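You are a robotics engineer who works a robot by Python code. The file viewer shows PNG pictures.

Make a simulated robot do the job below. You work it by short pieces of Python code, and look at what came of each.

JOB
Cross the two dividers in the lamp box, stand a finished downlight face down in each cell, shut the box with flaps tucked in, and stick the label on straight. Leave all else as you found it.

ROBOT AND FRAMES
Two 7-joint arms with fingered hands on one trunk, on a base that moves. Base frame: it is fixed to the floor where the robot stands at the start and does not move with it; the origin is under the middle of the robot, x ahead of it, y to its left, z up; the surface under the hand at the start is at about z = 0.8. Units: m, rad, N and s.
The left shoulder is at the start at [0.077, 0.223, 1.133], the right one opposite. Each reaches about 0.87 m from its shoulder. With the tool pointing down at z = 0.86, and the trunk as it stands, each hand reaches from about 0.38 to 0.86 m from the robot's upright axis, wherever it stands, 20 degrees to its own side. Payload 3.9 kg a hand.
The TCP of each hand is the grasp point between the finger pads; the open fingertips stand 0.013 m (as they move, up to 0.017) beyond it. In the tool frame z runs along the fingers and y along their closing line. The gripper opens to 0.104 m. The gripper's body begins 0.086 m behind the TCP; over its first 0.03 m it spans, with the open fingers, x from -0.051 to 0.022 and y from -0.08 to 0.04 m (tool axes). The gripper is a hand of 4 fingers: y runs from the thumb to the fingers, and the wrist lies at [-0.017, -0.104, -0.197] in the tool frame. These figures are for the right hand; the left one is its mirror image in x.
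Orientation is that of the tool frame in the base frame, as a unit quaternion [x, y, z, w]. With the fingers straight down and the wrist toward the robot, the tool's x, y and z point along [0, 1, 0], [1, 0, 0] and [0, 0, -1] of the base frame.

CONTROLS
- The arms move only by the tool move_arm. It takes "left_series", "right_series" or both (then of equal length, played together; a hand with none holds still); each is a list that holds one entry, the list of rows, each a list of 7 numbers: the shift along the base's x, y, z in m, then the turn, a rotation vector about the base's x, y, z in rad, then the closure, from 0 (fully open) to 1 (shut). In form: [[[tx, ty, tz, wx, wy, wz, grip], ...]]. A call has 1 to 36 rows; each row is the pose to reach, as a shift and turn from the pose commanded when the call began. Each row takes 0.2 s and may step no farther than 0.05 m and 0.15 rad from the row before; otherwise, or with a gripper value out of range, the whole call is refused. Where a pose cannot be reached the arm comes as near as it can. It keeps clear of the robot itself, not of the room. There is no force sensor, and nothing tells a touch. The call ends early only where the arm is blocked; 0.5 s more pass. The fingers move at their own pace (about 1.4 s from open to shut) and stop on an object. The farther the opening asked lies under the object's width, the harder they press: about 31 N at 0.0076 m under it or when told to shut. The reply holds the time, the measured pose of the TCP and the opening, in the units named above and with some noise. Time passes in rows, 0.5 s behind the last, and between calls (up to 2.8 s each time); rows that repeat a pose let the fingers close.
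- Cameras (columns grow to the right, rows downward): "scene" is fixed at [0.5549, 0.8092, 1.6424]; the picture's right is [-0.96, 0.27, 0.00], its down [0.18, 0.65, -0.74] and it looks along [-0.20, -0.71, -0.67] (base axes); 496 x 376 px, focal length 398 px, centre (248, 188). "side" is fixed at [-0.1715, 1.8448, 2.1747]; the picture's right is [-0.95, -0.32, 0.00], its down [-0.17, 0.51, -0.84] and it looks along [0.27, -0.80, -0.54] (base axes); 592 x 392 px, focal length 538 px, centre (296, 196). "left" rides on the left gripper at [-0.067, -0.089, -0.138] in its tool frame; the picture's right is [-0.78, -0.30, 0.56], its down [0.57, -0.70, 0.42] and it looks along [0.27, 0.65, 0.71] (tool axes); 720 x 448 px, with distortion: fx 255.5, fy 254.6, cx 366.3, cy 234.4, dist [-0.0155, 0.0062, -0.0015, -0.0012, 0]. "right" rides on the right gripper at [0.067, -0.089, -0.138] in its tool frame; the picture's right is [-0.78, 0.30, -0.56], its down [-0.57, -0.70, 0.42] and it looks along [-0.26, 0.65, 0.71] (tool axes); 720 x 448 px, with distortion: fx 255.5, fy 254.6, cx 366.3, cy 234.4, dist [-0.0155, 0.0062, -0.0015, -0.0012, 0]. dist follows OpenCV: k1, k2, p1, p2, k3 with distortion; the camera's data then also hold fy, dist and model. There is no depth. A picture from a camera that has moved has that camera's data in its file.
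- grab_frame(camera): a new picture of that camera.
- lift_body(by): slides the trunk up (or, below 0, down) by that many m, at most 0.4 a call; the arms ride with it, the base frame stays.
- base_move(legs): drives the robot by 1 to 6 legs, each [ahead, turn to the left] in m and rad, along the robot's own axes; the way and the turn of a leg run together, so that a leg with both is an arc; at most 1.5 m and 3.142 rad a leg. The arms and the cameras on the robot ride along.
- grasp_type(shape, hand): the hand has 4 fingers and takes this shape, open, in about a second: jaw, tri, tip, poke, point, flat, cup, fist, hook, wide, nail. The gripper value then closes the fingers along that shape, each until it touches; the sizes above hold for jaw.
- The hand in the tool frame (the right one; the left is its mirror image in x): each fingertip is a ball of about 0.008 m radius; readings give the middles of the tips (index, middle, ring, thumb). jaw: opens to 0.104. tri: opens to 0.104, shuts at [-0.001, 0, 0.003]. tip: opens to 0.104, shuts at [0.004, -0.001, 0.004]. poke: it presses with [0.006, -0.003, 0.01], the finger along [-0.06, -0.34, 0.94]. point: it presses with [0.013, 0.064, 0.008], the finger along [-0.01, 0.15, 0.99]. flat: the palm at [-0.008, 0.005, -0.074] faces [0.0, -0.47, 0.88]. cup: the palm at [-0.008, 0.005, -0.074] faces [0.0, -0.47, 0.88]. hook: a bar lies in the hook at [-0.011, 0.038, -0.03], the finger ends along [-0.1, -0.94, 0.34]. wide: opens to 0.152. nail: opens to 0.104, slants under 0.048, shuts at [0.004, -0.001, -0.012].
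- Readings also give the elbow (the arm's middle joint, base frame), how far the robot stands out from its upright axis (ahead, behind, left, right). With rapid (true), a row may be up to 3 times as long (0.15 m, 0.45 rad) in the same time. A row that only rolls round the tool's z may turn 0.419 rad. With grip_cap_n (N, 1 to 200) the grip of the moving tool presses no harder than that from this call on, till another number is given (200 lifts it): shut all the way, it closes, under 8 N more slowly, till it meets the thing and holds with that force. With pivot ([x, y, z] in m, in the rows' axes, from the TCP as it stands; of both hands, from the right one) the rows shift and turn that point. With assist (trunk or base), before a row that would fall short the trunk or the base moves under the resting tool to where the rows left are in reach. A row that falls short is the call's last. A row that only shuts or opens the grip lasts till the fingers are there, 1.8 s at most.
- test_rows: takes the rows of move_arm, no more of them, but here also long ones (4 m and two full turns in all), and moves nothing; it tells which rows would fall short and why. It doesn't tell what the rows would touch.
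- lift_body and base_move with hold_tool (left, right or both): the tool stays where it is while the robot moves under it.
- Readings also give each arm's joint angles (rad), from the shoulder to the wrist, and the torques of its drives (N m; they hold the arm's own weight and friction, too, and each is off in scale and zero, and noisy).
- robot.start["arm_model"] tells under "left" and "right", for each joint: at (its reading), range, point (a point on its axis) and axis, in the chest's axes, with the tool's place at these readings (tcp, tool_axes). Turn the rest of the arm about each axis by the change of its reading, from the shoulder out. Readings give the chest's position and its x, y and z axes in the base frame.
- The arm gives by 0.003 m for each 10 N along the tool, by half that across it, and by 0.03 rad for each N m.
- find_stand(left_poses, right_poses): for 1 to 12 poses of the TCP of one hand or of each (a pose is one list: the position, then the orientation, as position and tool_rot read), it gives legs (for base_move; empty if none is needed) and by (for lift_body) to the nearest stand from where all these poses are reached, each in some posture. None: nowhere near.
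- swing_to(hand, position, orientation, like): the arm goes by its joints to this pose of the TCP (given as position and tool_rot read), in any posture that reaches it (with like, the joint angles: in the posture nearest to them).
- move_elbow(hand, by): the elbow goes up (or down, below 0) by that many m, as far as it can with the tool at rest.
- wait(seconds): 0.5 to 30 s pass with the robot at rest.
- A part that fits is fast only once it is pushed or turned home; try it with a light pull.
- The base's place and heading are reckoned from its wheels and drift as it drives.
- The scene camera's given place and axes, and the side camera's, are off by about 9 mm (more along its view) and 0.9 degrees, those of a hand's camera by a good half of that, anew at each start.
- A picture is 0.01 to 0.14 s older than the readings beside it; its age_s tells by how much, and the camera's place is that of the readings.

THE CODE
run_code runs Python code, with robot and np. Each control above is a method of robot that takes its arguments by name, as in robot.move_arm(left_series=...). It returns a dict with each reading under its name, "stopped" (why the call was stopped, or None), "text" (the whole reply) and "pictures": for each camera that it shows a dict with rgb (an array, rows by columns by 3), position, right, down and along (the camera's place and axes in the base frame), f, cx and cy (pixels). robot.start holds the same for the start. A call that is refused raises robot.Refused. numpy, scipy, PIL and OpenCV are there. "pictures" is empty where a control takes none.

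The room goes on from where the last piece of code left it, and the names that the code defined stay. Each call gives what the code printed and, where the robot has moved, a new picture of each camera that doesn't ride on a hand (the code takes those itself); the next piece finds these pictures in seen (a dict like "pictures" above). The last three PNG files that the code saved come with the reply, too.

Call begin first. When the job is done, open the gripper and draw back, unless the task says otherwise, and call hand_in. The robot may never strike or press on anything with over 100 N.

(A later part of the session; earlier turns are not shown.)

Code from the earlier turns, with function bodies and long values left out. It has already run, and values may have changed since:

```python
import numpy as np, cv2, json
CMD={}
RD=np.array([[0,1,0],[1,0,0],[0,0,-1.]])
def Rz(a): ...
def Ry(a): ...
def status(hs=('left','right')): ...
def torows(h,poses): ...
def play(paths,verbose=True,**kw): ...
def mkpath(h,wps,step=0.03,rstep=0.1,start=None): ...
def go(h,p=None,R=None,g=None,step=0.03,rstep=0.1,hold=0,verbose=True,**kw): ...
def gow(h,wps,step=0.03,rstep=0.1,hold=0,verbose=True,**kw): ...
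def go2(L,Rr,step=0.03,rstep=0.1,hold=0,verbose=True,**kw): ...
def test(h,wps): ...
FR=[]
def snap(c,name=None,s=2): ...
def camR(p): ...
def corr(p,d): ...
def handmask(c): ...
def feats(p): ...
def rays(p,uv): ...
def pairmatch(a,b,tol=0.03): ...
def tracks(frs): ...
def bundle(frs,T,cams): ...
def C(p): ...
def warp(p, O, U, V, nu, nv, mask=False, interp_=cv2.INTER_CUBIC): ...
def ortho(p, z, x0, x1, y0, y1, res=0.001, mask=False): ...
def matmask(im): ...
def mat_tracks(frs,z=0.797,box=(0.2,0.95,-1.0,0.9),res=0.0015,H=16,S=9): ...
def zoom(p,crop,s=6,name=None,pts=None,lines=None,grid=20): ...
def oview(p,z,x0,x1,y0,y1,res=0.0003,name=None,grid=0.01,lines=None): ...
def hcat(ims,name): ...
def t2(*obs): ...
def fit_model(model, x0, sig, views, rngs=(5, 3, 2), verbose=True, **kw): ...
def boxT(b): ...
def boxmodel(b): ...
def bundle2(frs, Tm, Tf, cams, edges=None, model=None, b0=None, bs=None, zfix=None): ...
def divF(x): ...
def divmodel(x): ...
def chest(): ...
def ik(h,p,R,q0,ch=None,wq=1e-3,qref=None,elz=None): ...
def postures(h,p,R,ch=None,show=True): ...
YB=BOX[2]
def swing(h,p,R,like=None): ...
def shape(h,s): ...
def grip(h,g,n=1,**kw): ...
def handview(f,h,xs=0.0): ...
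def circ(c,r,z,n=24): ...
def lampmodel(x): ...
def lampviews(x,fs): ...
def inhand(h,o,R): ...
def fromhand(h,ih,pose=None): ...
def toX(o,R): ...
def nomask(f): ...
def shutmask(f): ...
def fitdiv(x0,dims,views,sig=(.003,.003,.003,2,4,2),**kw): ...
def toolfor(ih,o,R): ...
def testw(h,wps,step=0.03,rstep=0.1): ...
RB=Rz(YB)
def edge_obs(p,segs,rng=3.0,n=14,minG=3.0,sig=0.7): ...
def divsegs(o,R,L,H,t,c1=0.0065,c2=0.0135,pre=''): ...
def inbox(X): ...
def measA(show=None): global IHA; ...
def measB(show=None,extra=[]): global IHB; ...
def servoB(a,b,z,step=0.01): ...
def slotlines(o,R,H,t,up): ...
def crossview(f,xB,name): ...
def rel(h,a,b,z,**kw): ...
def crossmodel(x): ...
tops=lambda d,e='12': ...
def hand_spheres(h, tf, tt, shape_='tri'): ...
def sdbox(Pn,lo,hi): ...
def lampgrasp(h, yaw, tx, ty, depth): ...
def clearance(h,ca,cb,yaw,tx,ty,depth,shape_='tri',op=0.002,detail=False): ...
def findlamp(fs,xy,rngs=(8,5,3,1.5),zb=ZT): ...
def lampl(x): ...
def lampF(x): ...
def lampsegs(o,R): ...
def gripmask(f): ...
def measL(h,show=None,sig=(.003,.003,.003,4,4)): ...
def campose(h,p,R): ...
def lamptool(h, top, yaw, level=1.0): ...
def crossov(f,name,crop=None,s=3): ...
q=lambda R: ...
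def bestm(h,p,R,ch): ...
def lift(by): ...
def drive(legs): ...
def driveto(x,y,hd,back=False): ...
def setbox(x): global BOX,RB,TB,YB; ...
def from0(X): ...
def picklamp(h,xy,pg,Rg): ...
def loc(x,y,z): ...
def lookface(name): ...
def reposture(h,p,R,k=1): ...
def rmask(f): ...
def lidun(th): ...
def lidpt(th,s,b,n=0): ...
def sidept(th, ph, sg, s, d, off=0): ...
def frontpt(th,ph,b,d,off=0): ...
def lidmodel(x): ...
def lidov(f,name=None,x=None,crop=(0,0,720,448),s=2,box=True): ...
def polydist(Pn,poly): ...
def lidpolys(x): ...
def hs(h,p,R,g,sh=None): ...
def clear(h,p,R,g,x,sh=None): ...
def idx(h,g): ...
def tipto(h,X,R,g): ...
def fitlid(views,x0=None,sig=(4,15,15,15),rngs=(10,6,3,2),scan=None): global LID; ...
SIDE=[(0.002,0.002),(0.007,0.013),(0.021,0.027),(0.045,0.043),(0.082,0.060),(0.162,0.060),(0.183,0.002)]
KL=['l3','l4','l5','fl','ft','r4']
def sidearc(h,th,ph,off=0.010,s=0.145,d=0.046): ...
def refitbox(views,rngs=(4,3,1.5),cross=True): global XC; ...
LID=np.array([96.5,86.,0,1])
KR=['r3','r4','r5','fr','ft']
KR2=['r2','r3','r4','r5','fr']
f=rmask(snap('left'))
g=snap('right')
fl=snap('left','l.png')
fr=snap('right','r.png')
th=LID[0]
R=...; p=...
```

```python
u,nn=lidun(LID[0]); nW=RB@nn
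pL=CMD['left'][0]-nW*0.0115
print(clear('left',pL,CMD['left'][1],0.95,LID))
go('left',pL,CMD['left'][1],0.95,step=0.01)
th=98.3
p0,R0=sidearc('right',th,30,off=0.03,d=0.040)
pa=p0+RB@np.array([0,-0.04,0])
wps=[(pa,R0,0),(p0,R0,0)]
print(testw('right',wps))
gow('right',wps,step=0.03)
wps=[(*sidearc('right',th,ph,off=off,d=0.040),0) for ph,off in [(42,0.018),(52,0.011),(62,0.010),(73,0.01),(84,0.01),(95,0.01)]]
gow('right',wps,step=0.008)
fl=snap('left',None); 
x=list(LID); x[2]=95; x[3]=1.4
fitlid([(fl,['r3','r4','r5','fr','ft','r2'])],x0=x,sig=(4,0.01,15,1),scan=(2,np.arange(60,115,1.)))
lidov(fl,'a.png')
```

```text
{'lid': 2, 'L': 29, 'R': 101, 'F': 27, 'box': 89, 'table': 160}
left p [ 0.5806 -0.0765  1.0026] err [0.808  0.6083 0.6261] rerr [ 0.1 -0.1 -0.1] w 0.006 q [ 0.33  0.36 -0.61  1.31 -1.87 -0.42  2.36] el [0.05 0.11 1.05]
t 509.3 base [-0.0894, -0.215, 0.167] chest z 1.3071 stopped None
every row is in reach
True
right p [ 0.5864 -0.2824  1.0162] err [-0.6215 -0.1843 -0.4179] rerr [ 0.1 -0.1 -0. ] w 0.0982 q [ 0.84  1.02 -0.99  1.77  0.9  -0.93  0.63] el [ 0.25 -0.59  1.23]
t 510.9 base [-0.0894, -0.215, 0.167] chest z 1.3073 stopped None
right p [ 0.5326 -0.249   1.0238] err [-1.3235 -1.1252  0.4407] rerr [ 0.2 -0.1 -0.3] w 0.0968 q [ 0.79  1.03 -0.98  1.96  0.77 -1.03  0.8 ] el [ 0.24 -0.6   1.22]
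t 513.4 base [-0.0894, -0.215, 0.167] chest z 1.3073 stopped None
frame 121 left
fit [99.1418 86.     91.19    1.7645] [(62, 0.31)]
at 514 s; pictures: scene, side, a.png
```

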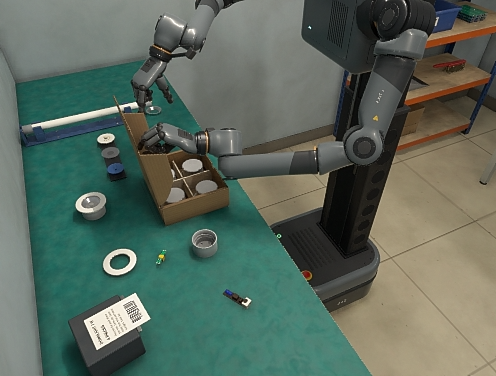

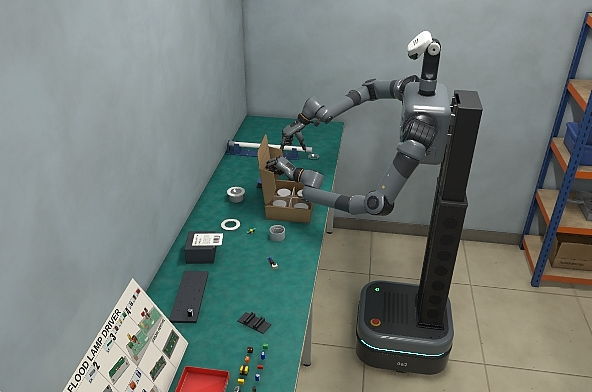

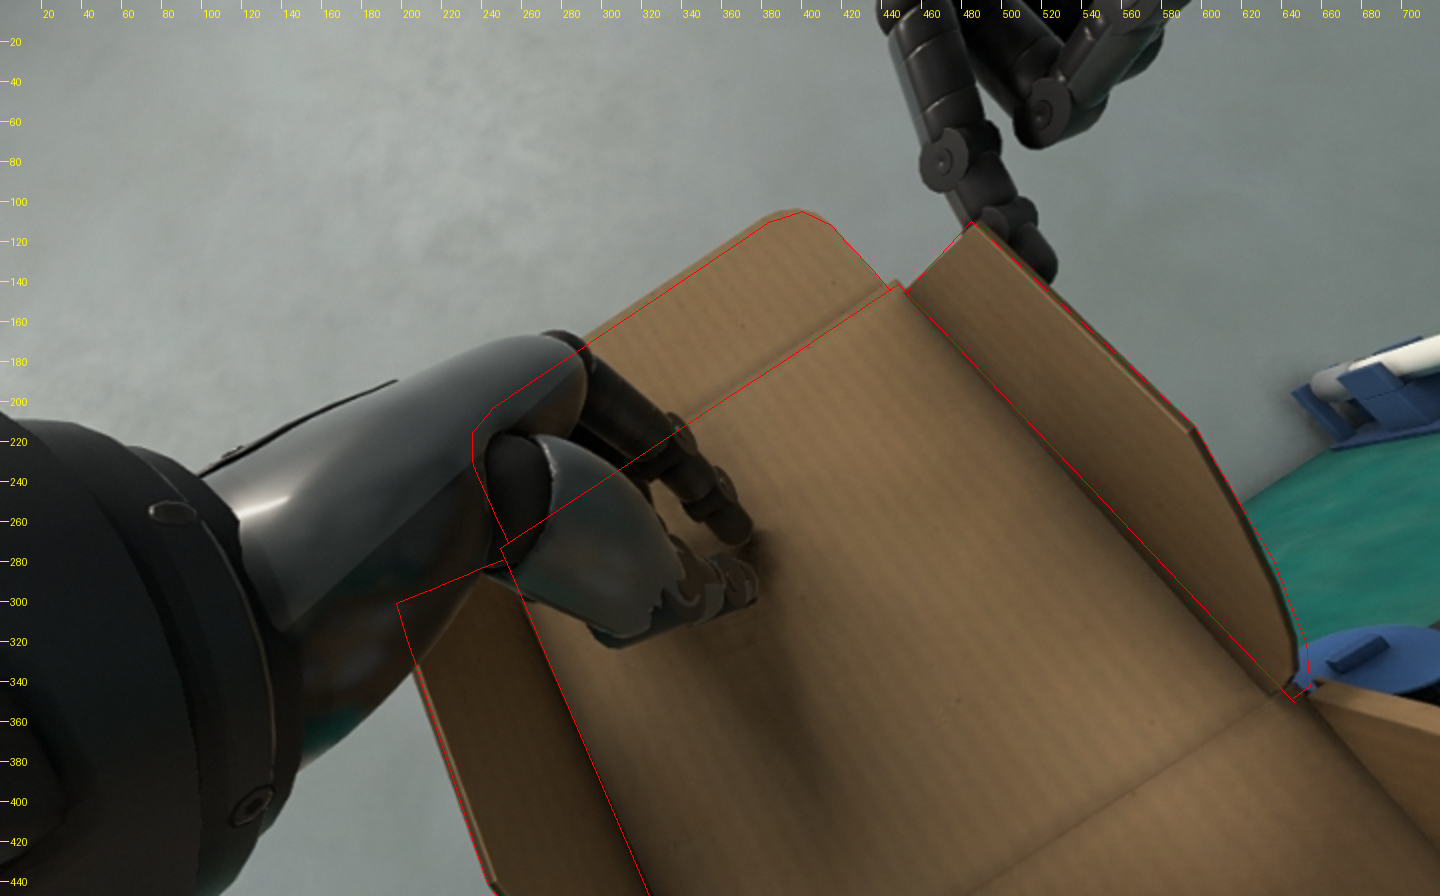

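```python
wps=[(*sidearc('right',98.5,ph,off=0.010,d=0.040),0) for ph in (105,115)]
gow('right',wps,step=0.006,hold=1)
fl=snap('left',None); 
x=list(LID); x[2]=111
fitlid([(fl,['r3','r4','r5','fr','ft','r2'])],x0=x,sig=(4,0.01,15,1),scan=(2,np.arange(90,125,1.)))
lidov(fl,'a.png')
```

```text
right p [ 0.5298 -0.2346  1.0234] err [-2.3468 -0.9522  0.0096] rerr [ 0.2  0.  -0.2] w 0.0984 q [ 0.81  0.99 -1.    1.94  0.75 -1.05  0.81] el [ 0.25 -0.59  1.22]
t 515.5 base [-0.0894, -0.215, 0.167] chest z 1.3074 stopped None
frame 122 left
fit [ 99.2885  86.     104.1422   3.7547] [(71, 1.08)]
at 516 s; pictures: scene, side, a.png
```

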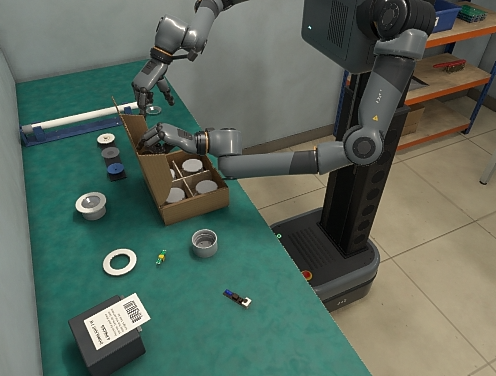

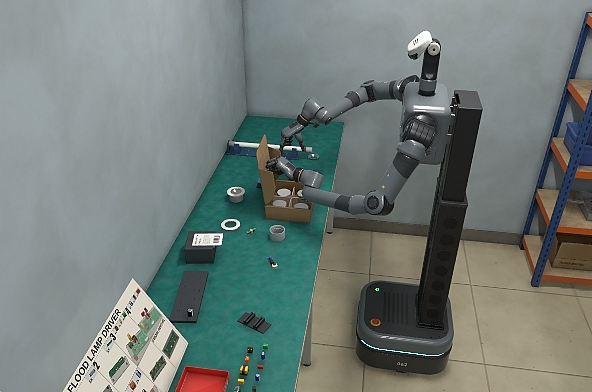

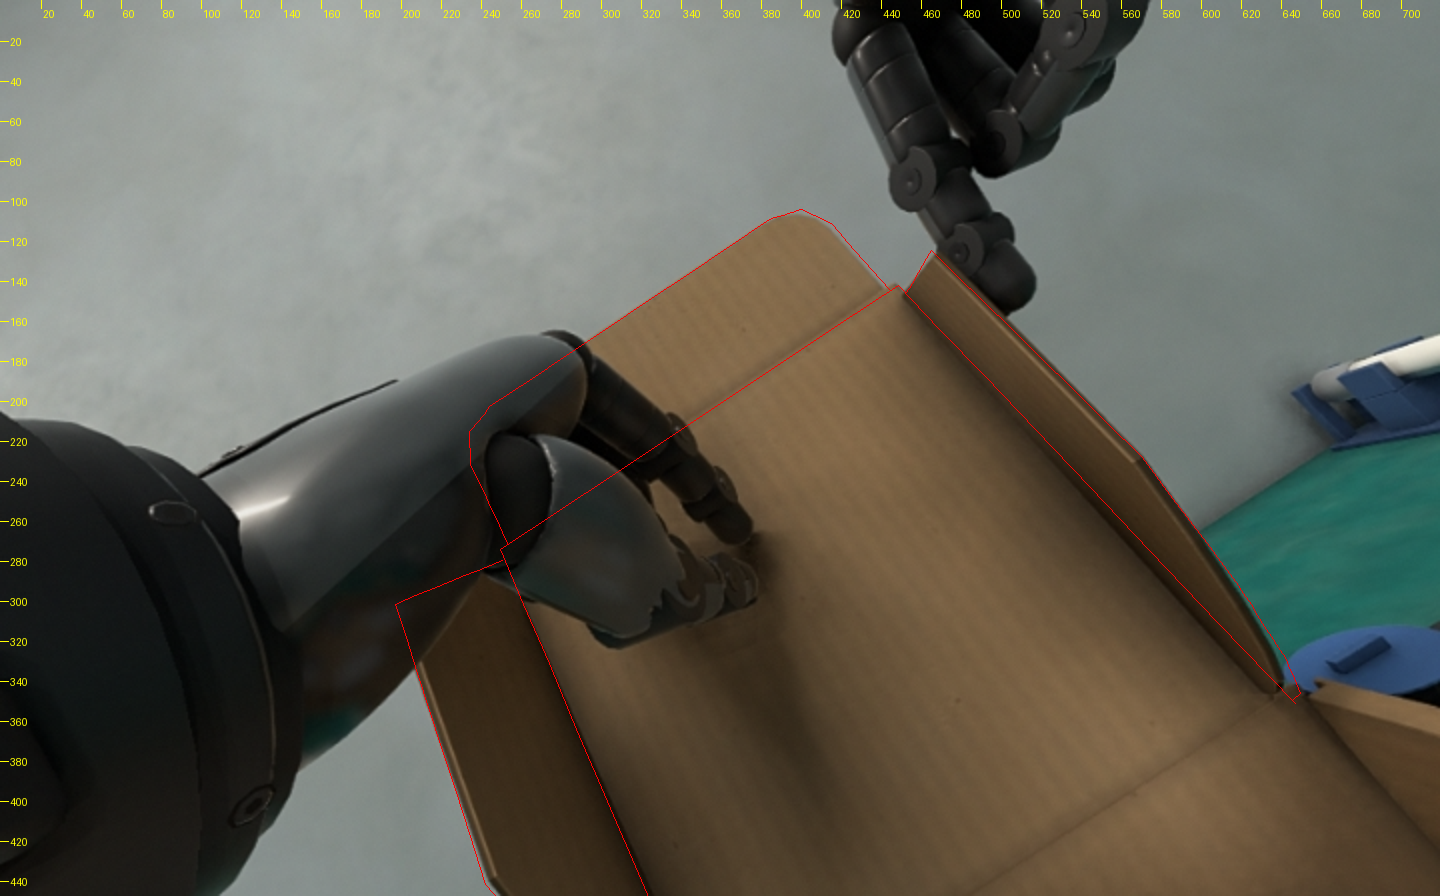

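```python
wps=[(*sidearc('right',99,ph,off=0.010,d=0.038),0) for ph in (121,128)]
gow('right',wps,step=0.005,hold=1)
fl=snap('left',None); 
x=list(LID); x[2]=115; x[3]=1.7
fitlid([(fl,['r3','r4','r5','fr','ft'])],x0=x,sig=(4,0.01,15,1),scan=(2,np.arange(100,128,1.)))
lidov(fl,'a.png'); zoom(fl,(400,80,700,380),4,'b.png')
```

```text
right p [ 0.5362 -0.2257  1.0242] err [-0.1336 -0.5977  1.3377] rerr [ 0.2 -0.1 -0.2] w 0.0976 q [ 0.83  0.96 -1.    1.92  0.75 -1.06  0.82] el [ 0.25 -0.58  1.21]
t 516.8 base [-0.0894, -0.215, 0.167] chest z 1.3074 stopped None
frame 123 left
fit [100.1684  86.     114.0125   0.2295] [(55, 0.47)]
at 517 s; pictures: scene, side, a.png, b.png
```

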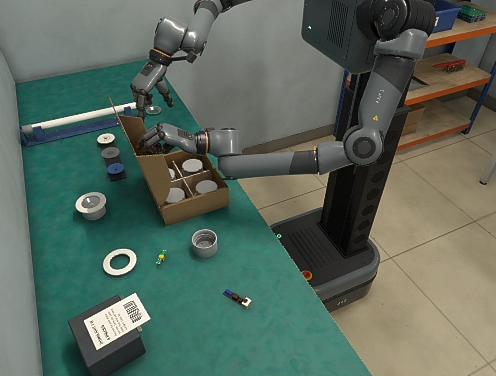

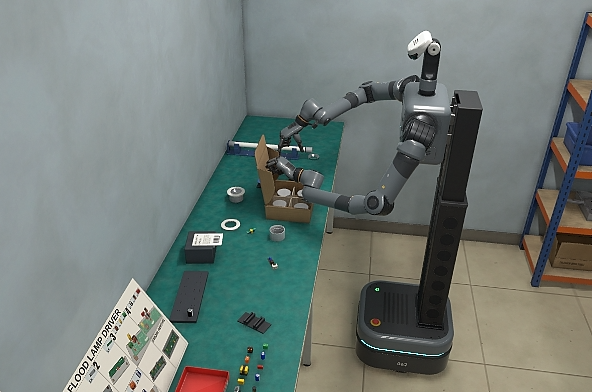

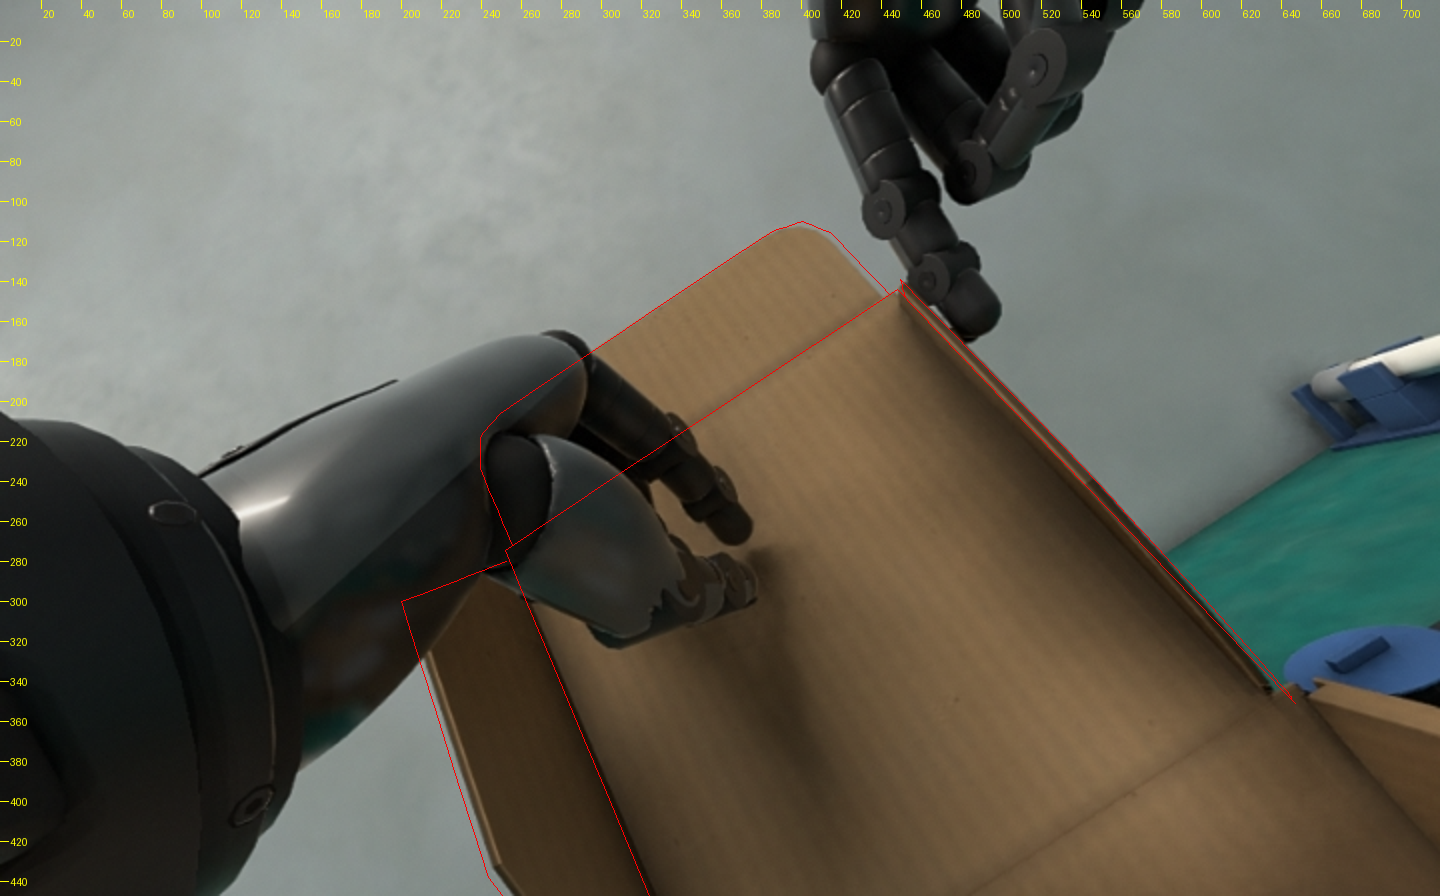

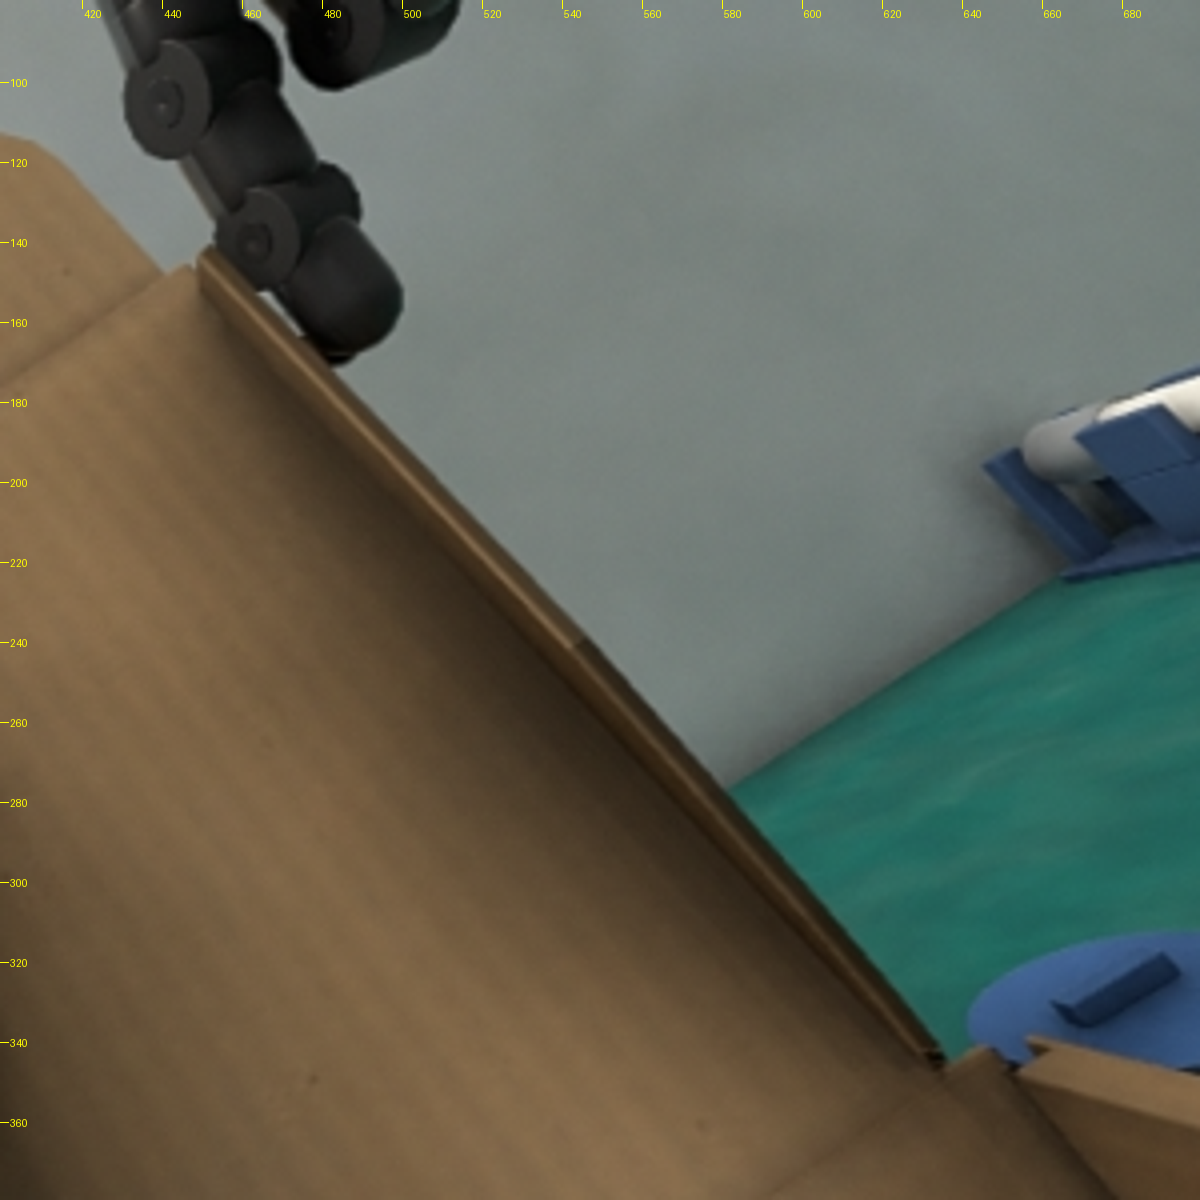

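```python
p,R=CMD['right'][0],CMD['right'][1]
go('right',p+RB@np.array([0.003,0.0045,0]),R,0,step=0.003,hold=2)
fl=snap('left',None); 
x=list(LID); x[2]=118; x[3]=1.7
fitlid([(fl,['r3','r4','r5','fr','ft'])],x0=x,sig=(4,0.01,15,1),scan=(2,np.arange(105,128,1.)))
lidov(fl,'a.png')
```

```text
right p [ 0.5376 -0.2209  1.0234] err [-0.8932 -0.7562  0.5377] rerr [ 0.2  0.  -0.2] w 0.0975 q [ 0.84  0.94 -1.01  1.9   0.74 -1.06  0.82] el [ 0.26 -0.58  1.21]
t 520.8 base [-0.0894, -0.215, 0.167] chest z 1.3073 stopped None
frame 124 left
fit [101.0318  86.     117.2567   3.4171] [(63, 0.81)]
at 521 s; pictures: scene, side, a.png
```

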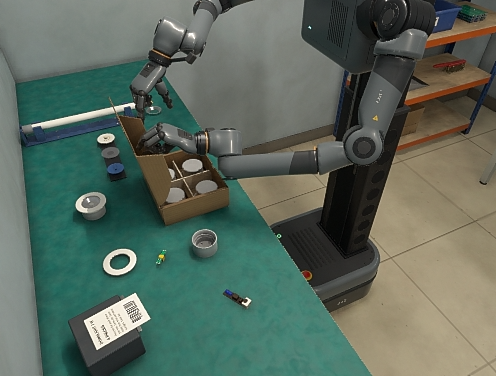

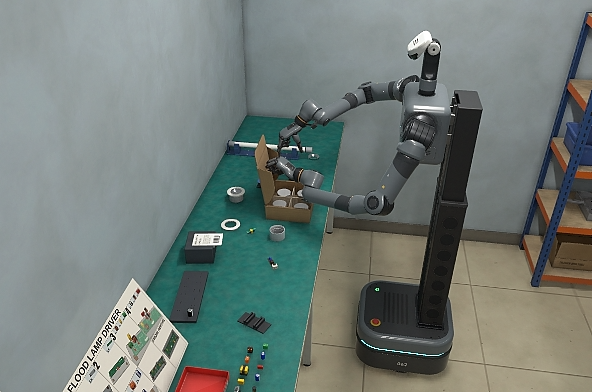

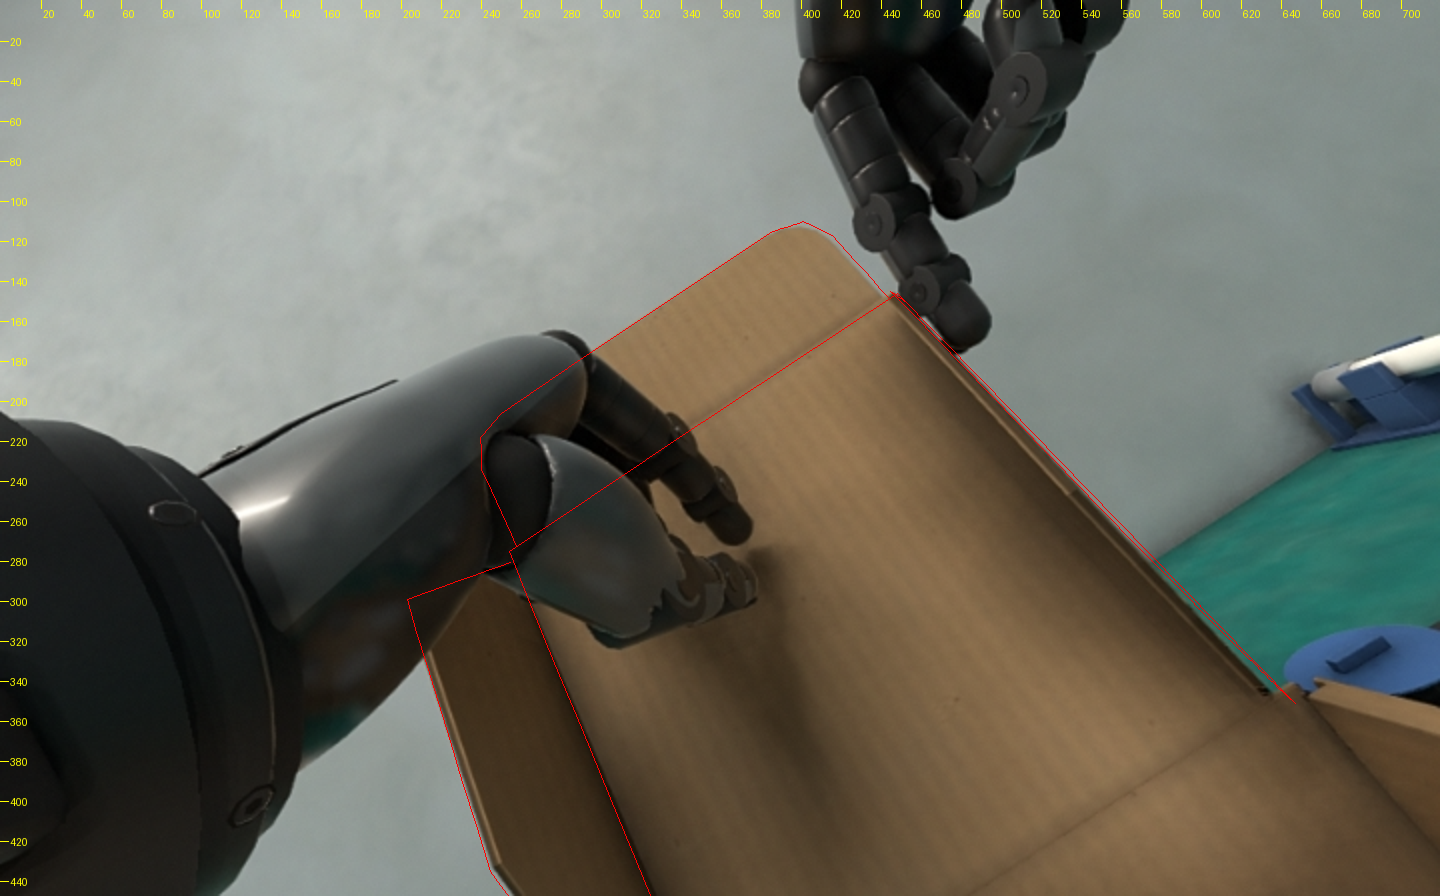

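```python
p,R=CMD['right'][0],CMD['right'][1]
go('right',p+RB@np.array([0.001,0.002,0]),R,0,step=0.003,hold=2)
wps=[(*sidearc('right',99.5,ph,off=off,d=0.040),0) for ph,off in ((115,0.010),(100,0.010),(85,0.012),(70,0.02),(60,0.04))]
gow('right',wps,step=0.01,hold=2)
fl=snap('left',None); 
x=list(LID); x[2]=83; x[3]=1.7
fitlid([(fl,['r2','r3','r4','r5','fr','ft'])],x0=x,sig=(4,0.01,15,1),scan=(2,np.arange(65,100,1.)))
lidov(fl,'a.png')
```

```text
right p [ 0.5381 -0.22    1.0225] err [-1.0248 -2.0012 -0.3623] rerr [ 0.2  0.  -0.2] w 0.0967 q [ 0.84  0.94 -1.01  1.9   0.74 -1.06  0.81] el [ 0.26 -0.58  1.21]
t 522.0 base [-0.0894, -0.215, 0.167] chest z 1.3074 stopped None
right p [ 0.5709 -0.2905  1.0209] err [ 0.083  -0.302   1.4721] rerr [ 0.1 -0.1 -0. ] w 0.1018 q [ 0.8   1.07 -0.96  1.84  0.89 -0.94  0.65] el [ 0.24 -0.61  1.23]
t 525.1 base [-0.0894, -0.215, 0.167] chest z 1.3096 stopped None
frame 125 left
fit [99.4363 86.     90.065   1.9184] [(61, 0.42)]
at 525 s; pictures: scene, side, a.png
```

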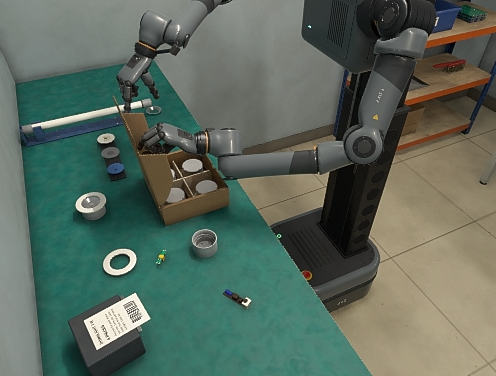

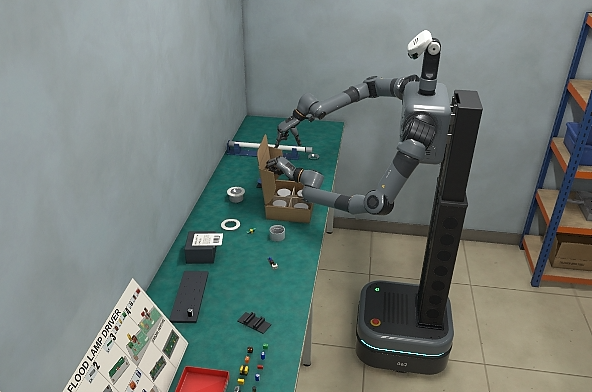

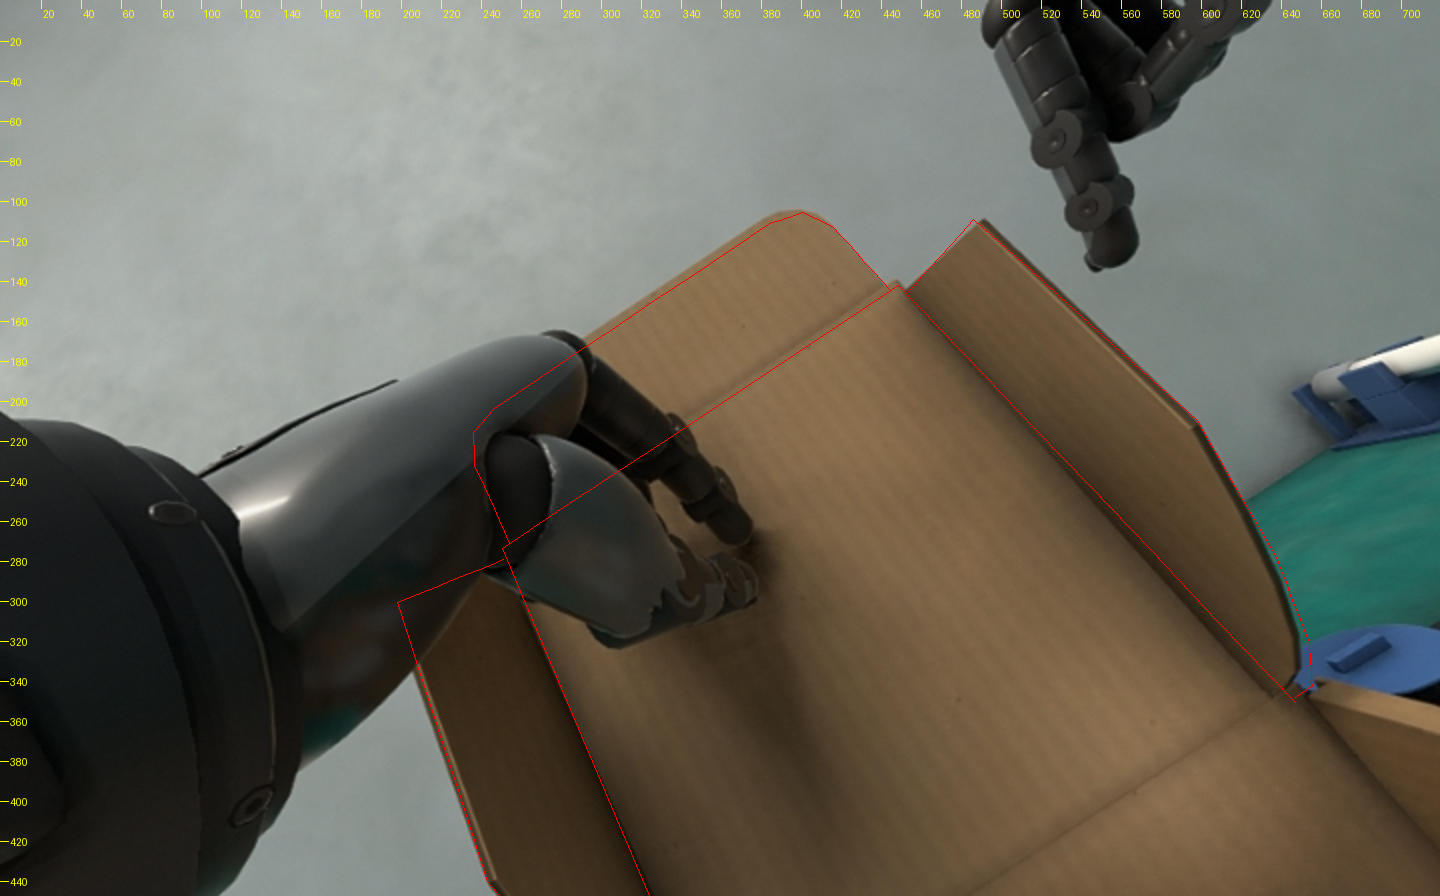

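```python
print(SIDE)
th=99.2
def hh(pa,Ra,ga,pb,Rb,gb):
    A,ra=hs('left',pa,Ra,ga,None); B,rb=hs('right',pb,Rb,gb,None)
    D=np.linalg.norm(A[:,None]-B[None],axis=2)-ra[:,None]-rb[None]; return round(D.min()*1000)
u,nn=lidun(th); uW=RB@u; nW=RB@nn
for ds in (0,0.02,0.035,0.05):
  for pit in (60,70,80):
    R=Rz(YB-15)@Ry(-pit)@RD
    p=tipto('left',lidpt(th,0.14-ds,0.01,0.011),R,0.95)
    print(ds,pit,clear('left',p,R,0.95,[th,86,89,100]))
```

```text
[(0.002, 0.002), (0.007, 0.013), (0.021, 0.027), (0.045, 0.043), (0.082, 0.06), (0.162, 0.06), (0.183, 0.002)]
0 60 {'lid': 2, 'L': 30, 'R': 100, 'F': -11, 'box': 90, 'table': 161}
0 70 {'lid': 2, 'L': 27, 'R': 100, 'F': -8, 'box': 49, 'table': 121}
0 80 {'lid': 0, 'L': 25, 'R': 100, 'F': 1, 'box': 10, 'table': 82}
0.02 60 {'lid': 2, 'L': 25, 'R': 100, 'F': -5, 'box': 70, 'table': 141}
0.02 70 {'lid': 2, 'L': 25, 'R': 100, 'F': 10, 'box': 30, 'table': 101}
0.02 80 {'lid': 0, 'L': 25, 'R': 100, 'F': 21, 'box': -10, 'table': 62}
0.035 60 {'lid': 2, 'L': 24, 'R': 100, 'F': 9, 'box': 56, 'table': 127}
0.035 70 {'lid': 2, 'L': 25, 'R': 100, 'F': 23, 'box': 16, 'table': 86}
0.035 80 {'lid': 0, 'L': 25, 'R': 100, 'F': 36, 'box': -24, 'table': 47}
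0.05 60 {'lid': 2, 'L': 24, 'R': 100, 'F': 23, 'box': 42, 'table': 112}
0.05 70 {'lid': 2, 'L': 25, 'R': 100, 'F': 38, 'box': 2, 'table': 72}
0.05 80 {'lid': 0, 'L': 25, 'R': 100, 'F': 51, 'box': -38, 'table': 33}
at 525 s; pictures: none, as the robot has not moved
```

```python
RL=Rz(YB-15)@Ry(-60)@RD
pLs=tipto('left',lidpt(th,0.095,0.01,0.0105),RL,0.95)
print(clear('left',pLs,RL,0.95,[th,86,89,105]))
def frontarc(th,ph,off=0.011,d=0.040,b=-0.01,yaw=75):
    R=Rz(YB+yaw)@RD
    X=frontpt(th,ph,b,d,off)
    return X-R@np.array([0.004,0,0.003]),R
for yaw in (60,75,90):
    print('yaw',yaw)
    wps=[]
    for ph,off in [(0,0.035),(0,0.02),(15,0.012),(40,0.011),(70,0.011),(100,0.011)]:
        p,R=frontarc(th,ph,off,yaw=yaw)
        print(ph,p.round(3),clear('right',p,R,0.9,[th,86,89,ph]),hh(pLs,RL,0.95,p,R,0.9))
        wps.append((p,R,0.9))
    pc=CMD['right'][0]
    pre=[(pc+RB@np.array([0,-0.02,0.06]),CMD['right'][1],0.9),(np.r_[pc[:2],1.17],R,0.9),(np.r_[wps[0][0][:2],1.17],R,0.9)]
    print(testw('right',pre+wps))
```

```text
{'lid': 1, 'L': 24, 'R': 99, 'F': 13, 'box': 46, 'table': 117}
yaw 60
0 [ 0.655 -0.096  1.093] {'lid': 41, 'L': 103, 'R': 86, 'F': 9, 'box': 222, 'table': 283} 103
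0 [ 0.641 -0.098  1.096] {'lid': 33, 'L': 98, 'R': 82, 'F': -5, 'box': 220, 'table': 285} 95
15 [ 0.623 -0.102  1.101] {'lid': 31, 'L': 96, 'R': 82, 'F': -5, 'box': 221, 'table': 290} 88
40 [ 0.604 -0.105  1.1  ] {'lid': 30, 'L': 94, 'R': 82, 'F': -2, 'box': 218, 'table': 289} 78
70 [ 0.586 -0.108  1.089] {'lid': 30, 'L': 90, 'R': 78, 'F': -1, 'box': 206, 'table': 278} 60
100 [ 0.575 -0.11   1.07 ] {'lid': 29, 'L': 83, 'R': 71, 'F': 0, 'box': 188, 'table': 260} 39
every row is in reach
True
yaw 75
0 [ 0.656 -0.095  1.093] {'lid': 40, 'L': 99, 'R': 87, 'F': 16, 'box': 221, 'table': 283} 101
0 [ 0.641 -0.097  1.096] {'lid': 32, 'L': 95, 'R': 83, 'F': 1, 'box': 219, 'table': 285} 92
15 [ 0.623 -0.101  1.101] {'lid': 30, 'L': 94, 'R': 82, 'F': -1, 'box': 221, 'table': 290} 86
40 [ 0.604 -0.104  1.1  ] {'lid': 31, 'L': 93, 'R': 81, 'F': -2, 'box': 218, 'table': 289} 76
70 [ 0.586 -0.107  1.089] {'lid': 31, 'L': 90, 'R': 77, 'F': -1, 'box': 206, 'table': 278} 58
100 [ 0.576 -0.109  1.07 ] {'lid': 31, 'L': 83, 'R': 69, 'F': 0, 'box': 188, 'table': 260} 37
right hand would fall short: row 21, 22, 23, 24 (row 21: the arm is stretched; short by 0.025 m and 0.0 rad; another posture of the arm reaches the last pose; with assist the robot looks for a place from which the rows are in reach)
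False
yaw 90
0 [ 0.655 -0.094  1.093] {'lid': 38, 'L': 97, 'R': 90, 'F': 12, 'box': 220, 'table': 283} 98
0 [ 0.641 -0.096  1.096] {'lid': 30, 'L': 94, 'R': 85, 'F': -2, 'box': 219, 'table': 285} 90
15 [ 0.623 -0.1    1.101] {'lid': 30, 'L': 95, 'R': 83, 'F': -5, 'box': 220, 'table': 290} 84
40 [ 0.604 -0.103  1.1  ] {'lid': 31, 'L': 95, 'R': 81, 'F': -5, 'box': 217, 'table': 289} 74
70 [ 0.586 -0.106  1.089] {'lid': 29, 'L': 92, 'R': 77, 'F': -3, 'box': 206, 'table': 278} 57
100 [ 0.576 -0.108  1.07 ] {'lid': 28, 'L': 85, 'R': 69, 'F': 0, 'box': 188, 'table': 260} 36
right hand would fall short: row 22, 23, 24, 25, 26, 27, 28, 29 (row 22: the arm is stretched; short by 0.015 m and 0.0 rad; another posture of the arm reaches the last pose; with assist the robot looks for a place from which the rows are in reach)
False
at 525 s; pictures: scene, side
```

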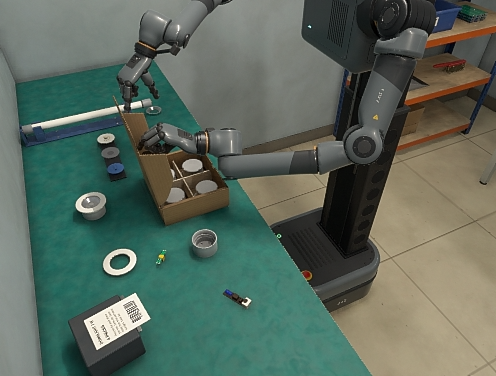

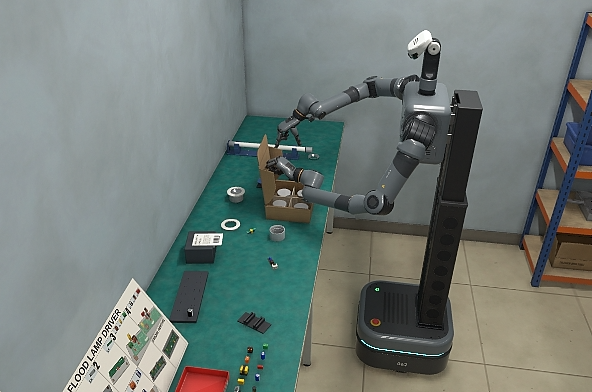

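```python
pl=CMD['left'][0]
gow('left',[(pl+nW*0.008,RL,0.95),(pLs+nW*0.008,RL,0.95),(pLs,RL,0.95)],step=0.012)
p0,R=frontarc(th,0,0.04,b=-0.02,yaw=60)
pc=CMD['right'][0]
pre=[(pc+RB@np.array([0,-0.02,0.06]),CMD['right'][1],0.0),(np.r_[pc[:2],1.165],R,0.0),(np.r_[pc[:2],1.165],R,0.9),(np.r_[p0[:2],1.165],R,0.9),(p0,R,0.9)]
gow('right',pre[:2]); grip('right',0.9,1); gow('right',pre[3:],step=0.025)
fl=snap('left',None); fr=snap('right',None)
fitlid([(fl,['r2','r3','r4','r5','fr','ft'])],sig=(4,0.01,5,3),rngs=(5,3,2))
lidov(fl,'a.png'); lidov(fr,'b.png')
```

```text
left p [ 0.5752 -0.0786  0.9579] err [ 0.5892 -0.5636 -0.3768] rerr [0.1 0.  0.1] w 0.0045 q [ 0.37  0.38 -0.72  1.18 -1.95 -0.54  2.53] el [0.06 0.12 1.06]
t 526.7 base [-0.0894, -0.215, 0.167] chest z 1.3096 stopped None
right p [ 0.5701 -0.2903  1.1656] err [-0.717 -0.102  0.6  ] rerr [0.3 0.2 0.4] w 0.1018 q [ 1.08  1.11 -0.77  1.65  1.72 -1.2  -0.37] el [ 0.27 -0.6   1.3 ]
t 529.1 base [-0.0894, -0.215, 0.167] chest z 1.3077 stopped None
g 0.9 w 0.0128 [[0.0067, 0.0024, 0.0015], [-0.0107, -0.0024, -0.0475], [-0.0299, -0.0075, -0.0559], [0.0008, -0.0091, -0.0004]]
right p [ 0.6611 -0.1045  1.0911] err [-0.8012  0.2944 -1.559 ] rerr [0.  0.1 0.4] w 0.0089 q [ 1.41  0.31 -0.9   0.62  1.54 -1.11 -0.62] el [ 0.32 -0.36  1.29]
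t 534.1 base [-0.0894, -0.215, 0.167] chest z 1.3077 stopped None
frame 126 left
frame 127 right
fit [98.2698 86.     88.7091  0.7735] [(73, 0.22)]
at 534 s; pictures: scene, side, a.png, b.png
```

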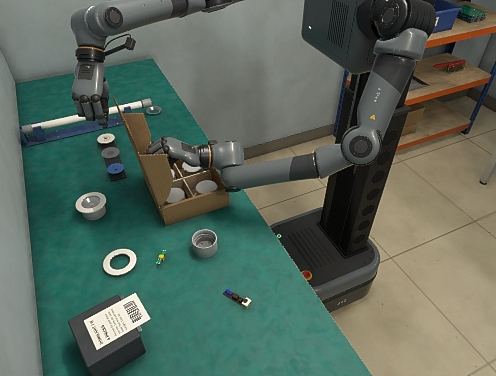

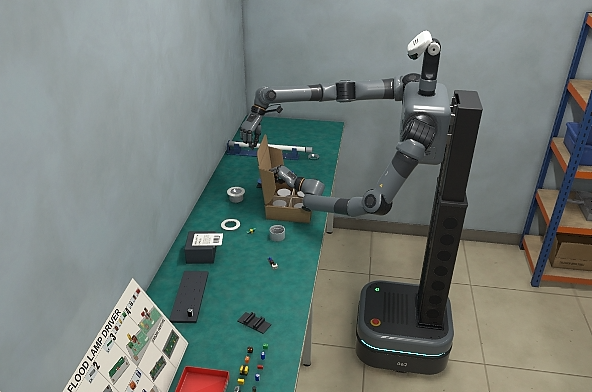

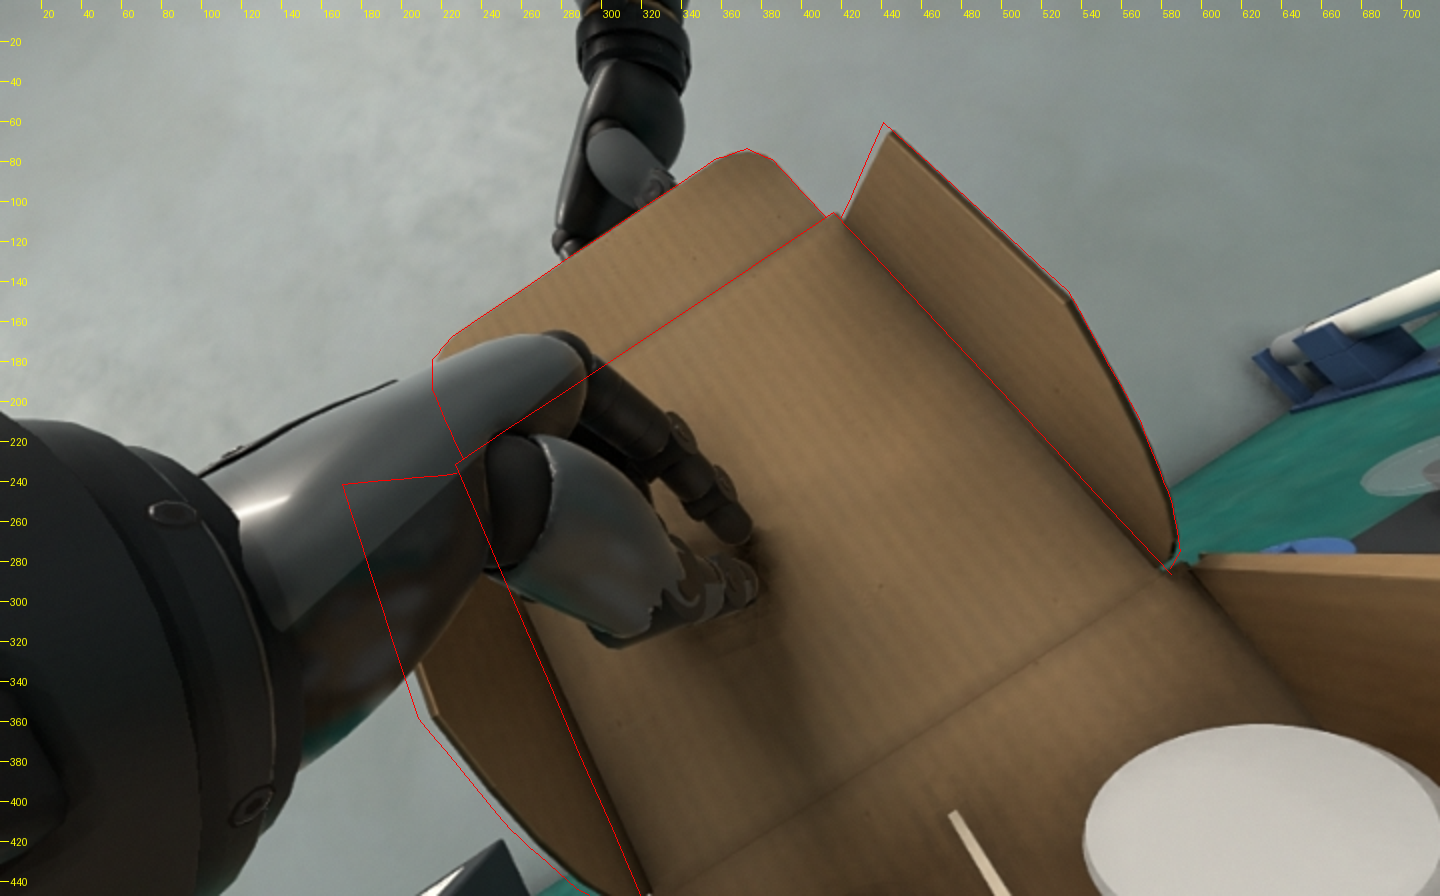

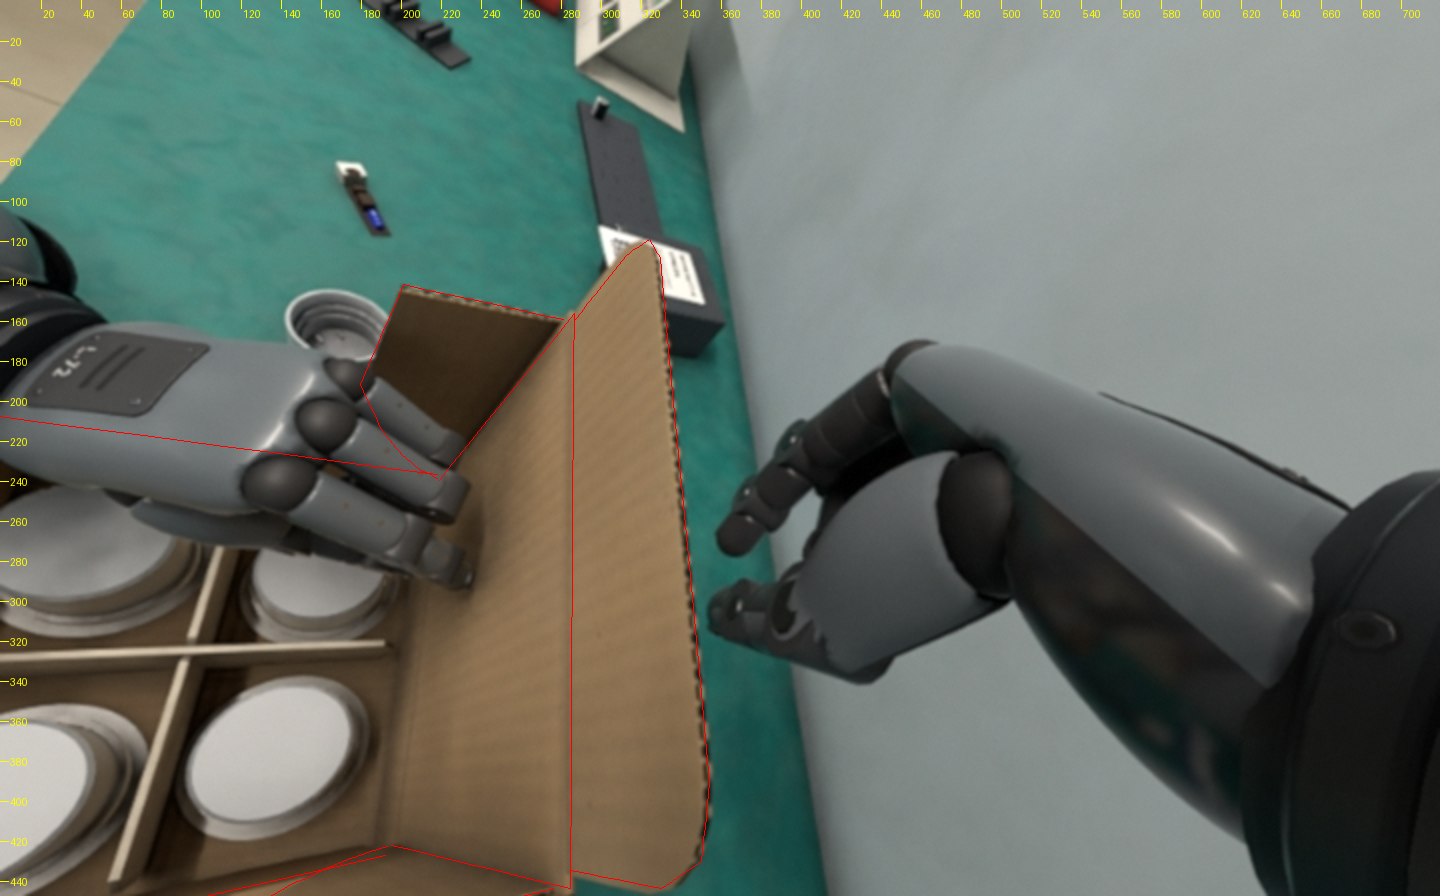

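```python
th=97.5
wps=[(*frontarc(th,ph,off,b=-0.02,yaw=60),0.9) for ph,off in [(0,0.022),(10,0.015),(22,0.013),(36,0.012),(50,0.011)]]
gow('right',wps,step=0.007,hold=1)
fl=snap('left',None); fr=snap('right',None)
x=list(LID); x[3]=50
fitlid([(fl,['r2','r3','r4','r5','fr','ft']),(fr,['ft','fl','l4','l5'])],x0=x,sig=(4,3,3,15),scan=(3,np.arange(20,75,1.)))
lidov(fl,'a.png'); lidov(fr,'b.png')
```

```text
right p [ 0.5911 -0.1189  1.1012] err [-1.5609 -1.7026  3.8943] rerr [ 0.2 -0.3  0.3] w 0.0093 q [ 1.23  0.64 -0.97  1.34  1.46 -1.07 -0.23] el [ 0.32 -0.47  1.27]
t 537.4 base [-0.0894, -0.215, 0.167] chest z 1.3079 stopped None
frame 128 left
frame 129 right
fit [97.8357 92.1581 84.3333 43.3822] [(32, 1.03), (43, 0.23)]
at 537 s; pictures: scene, side, a.png, b.png
```

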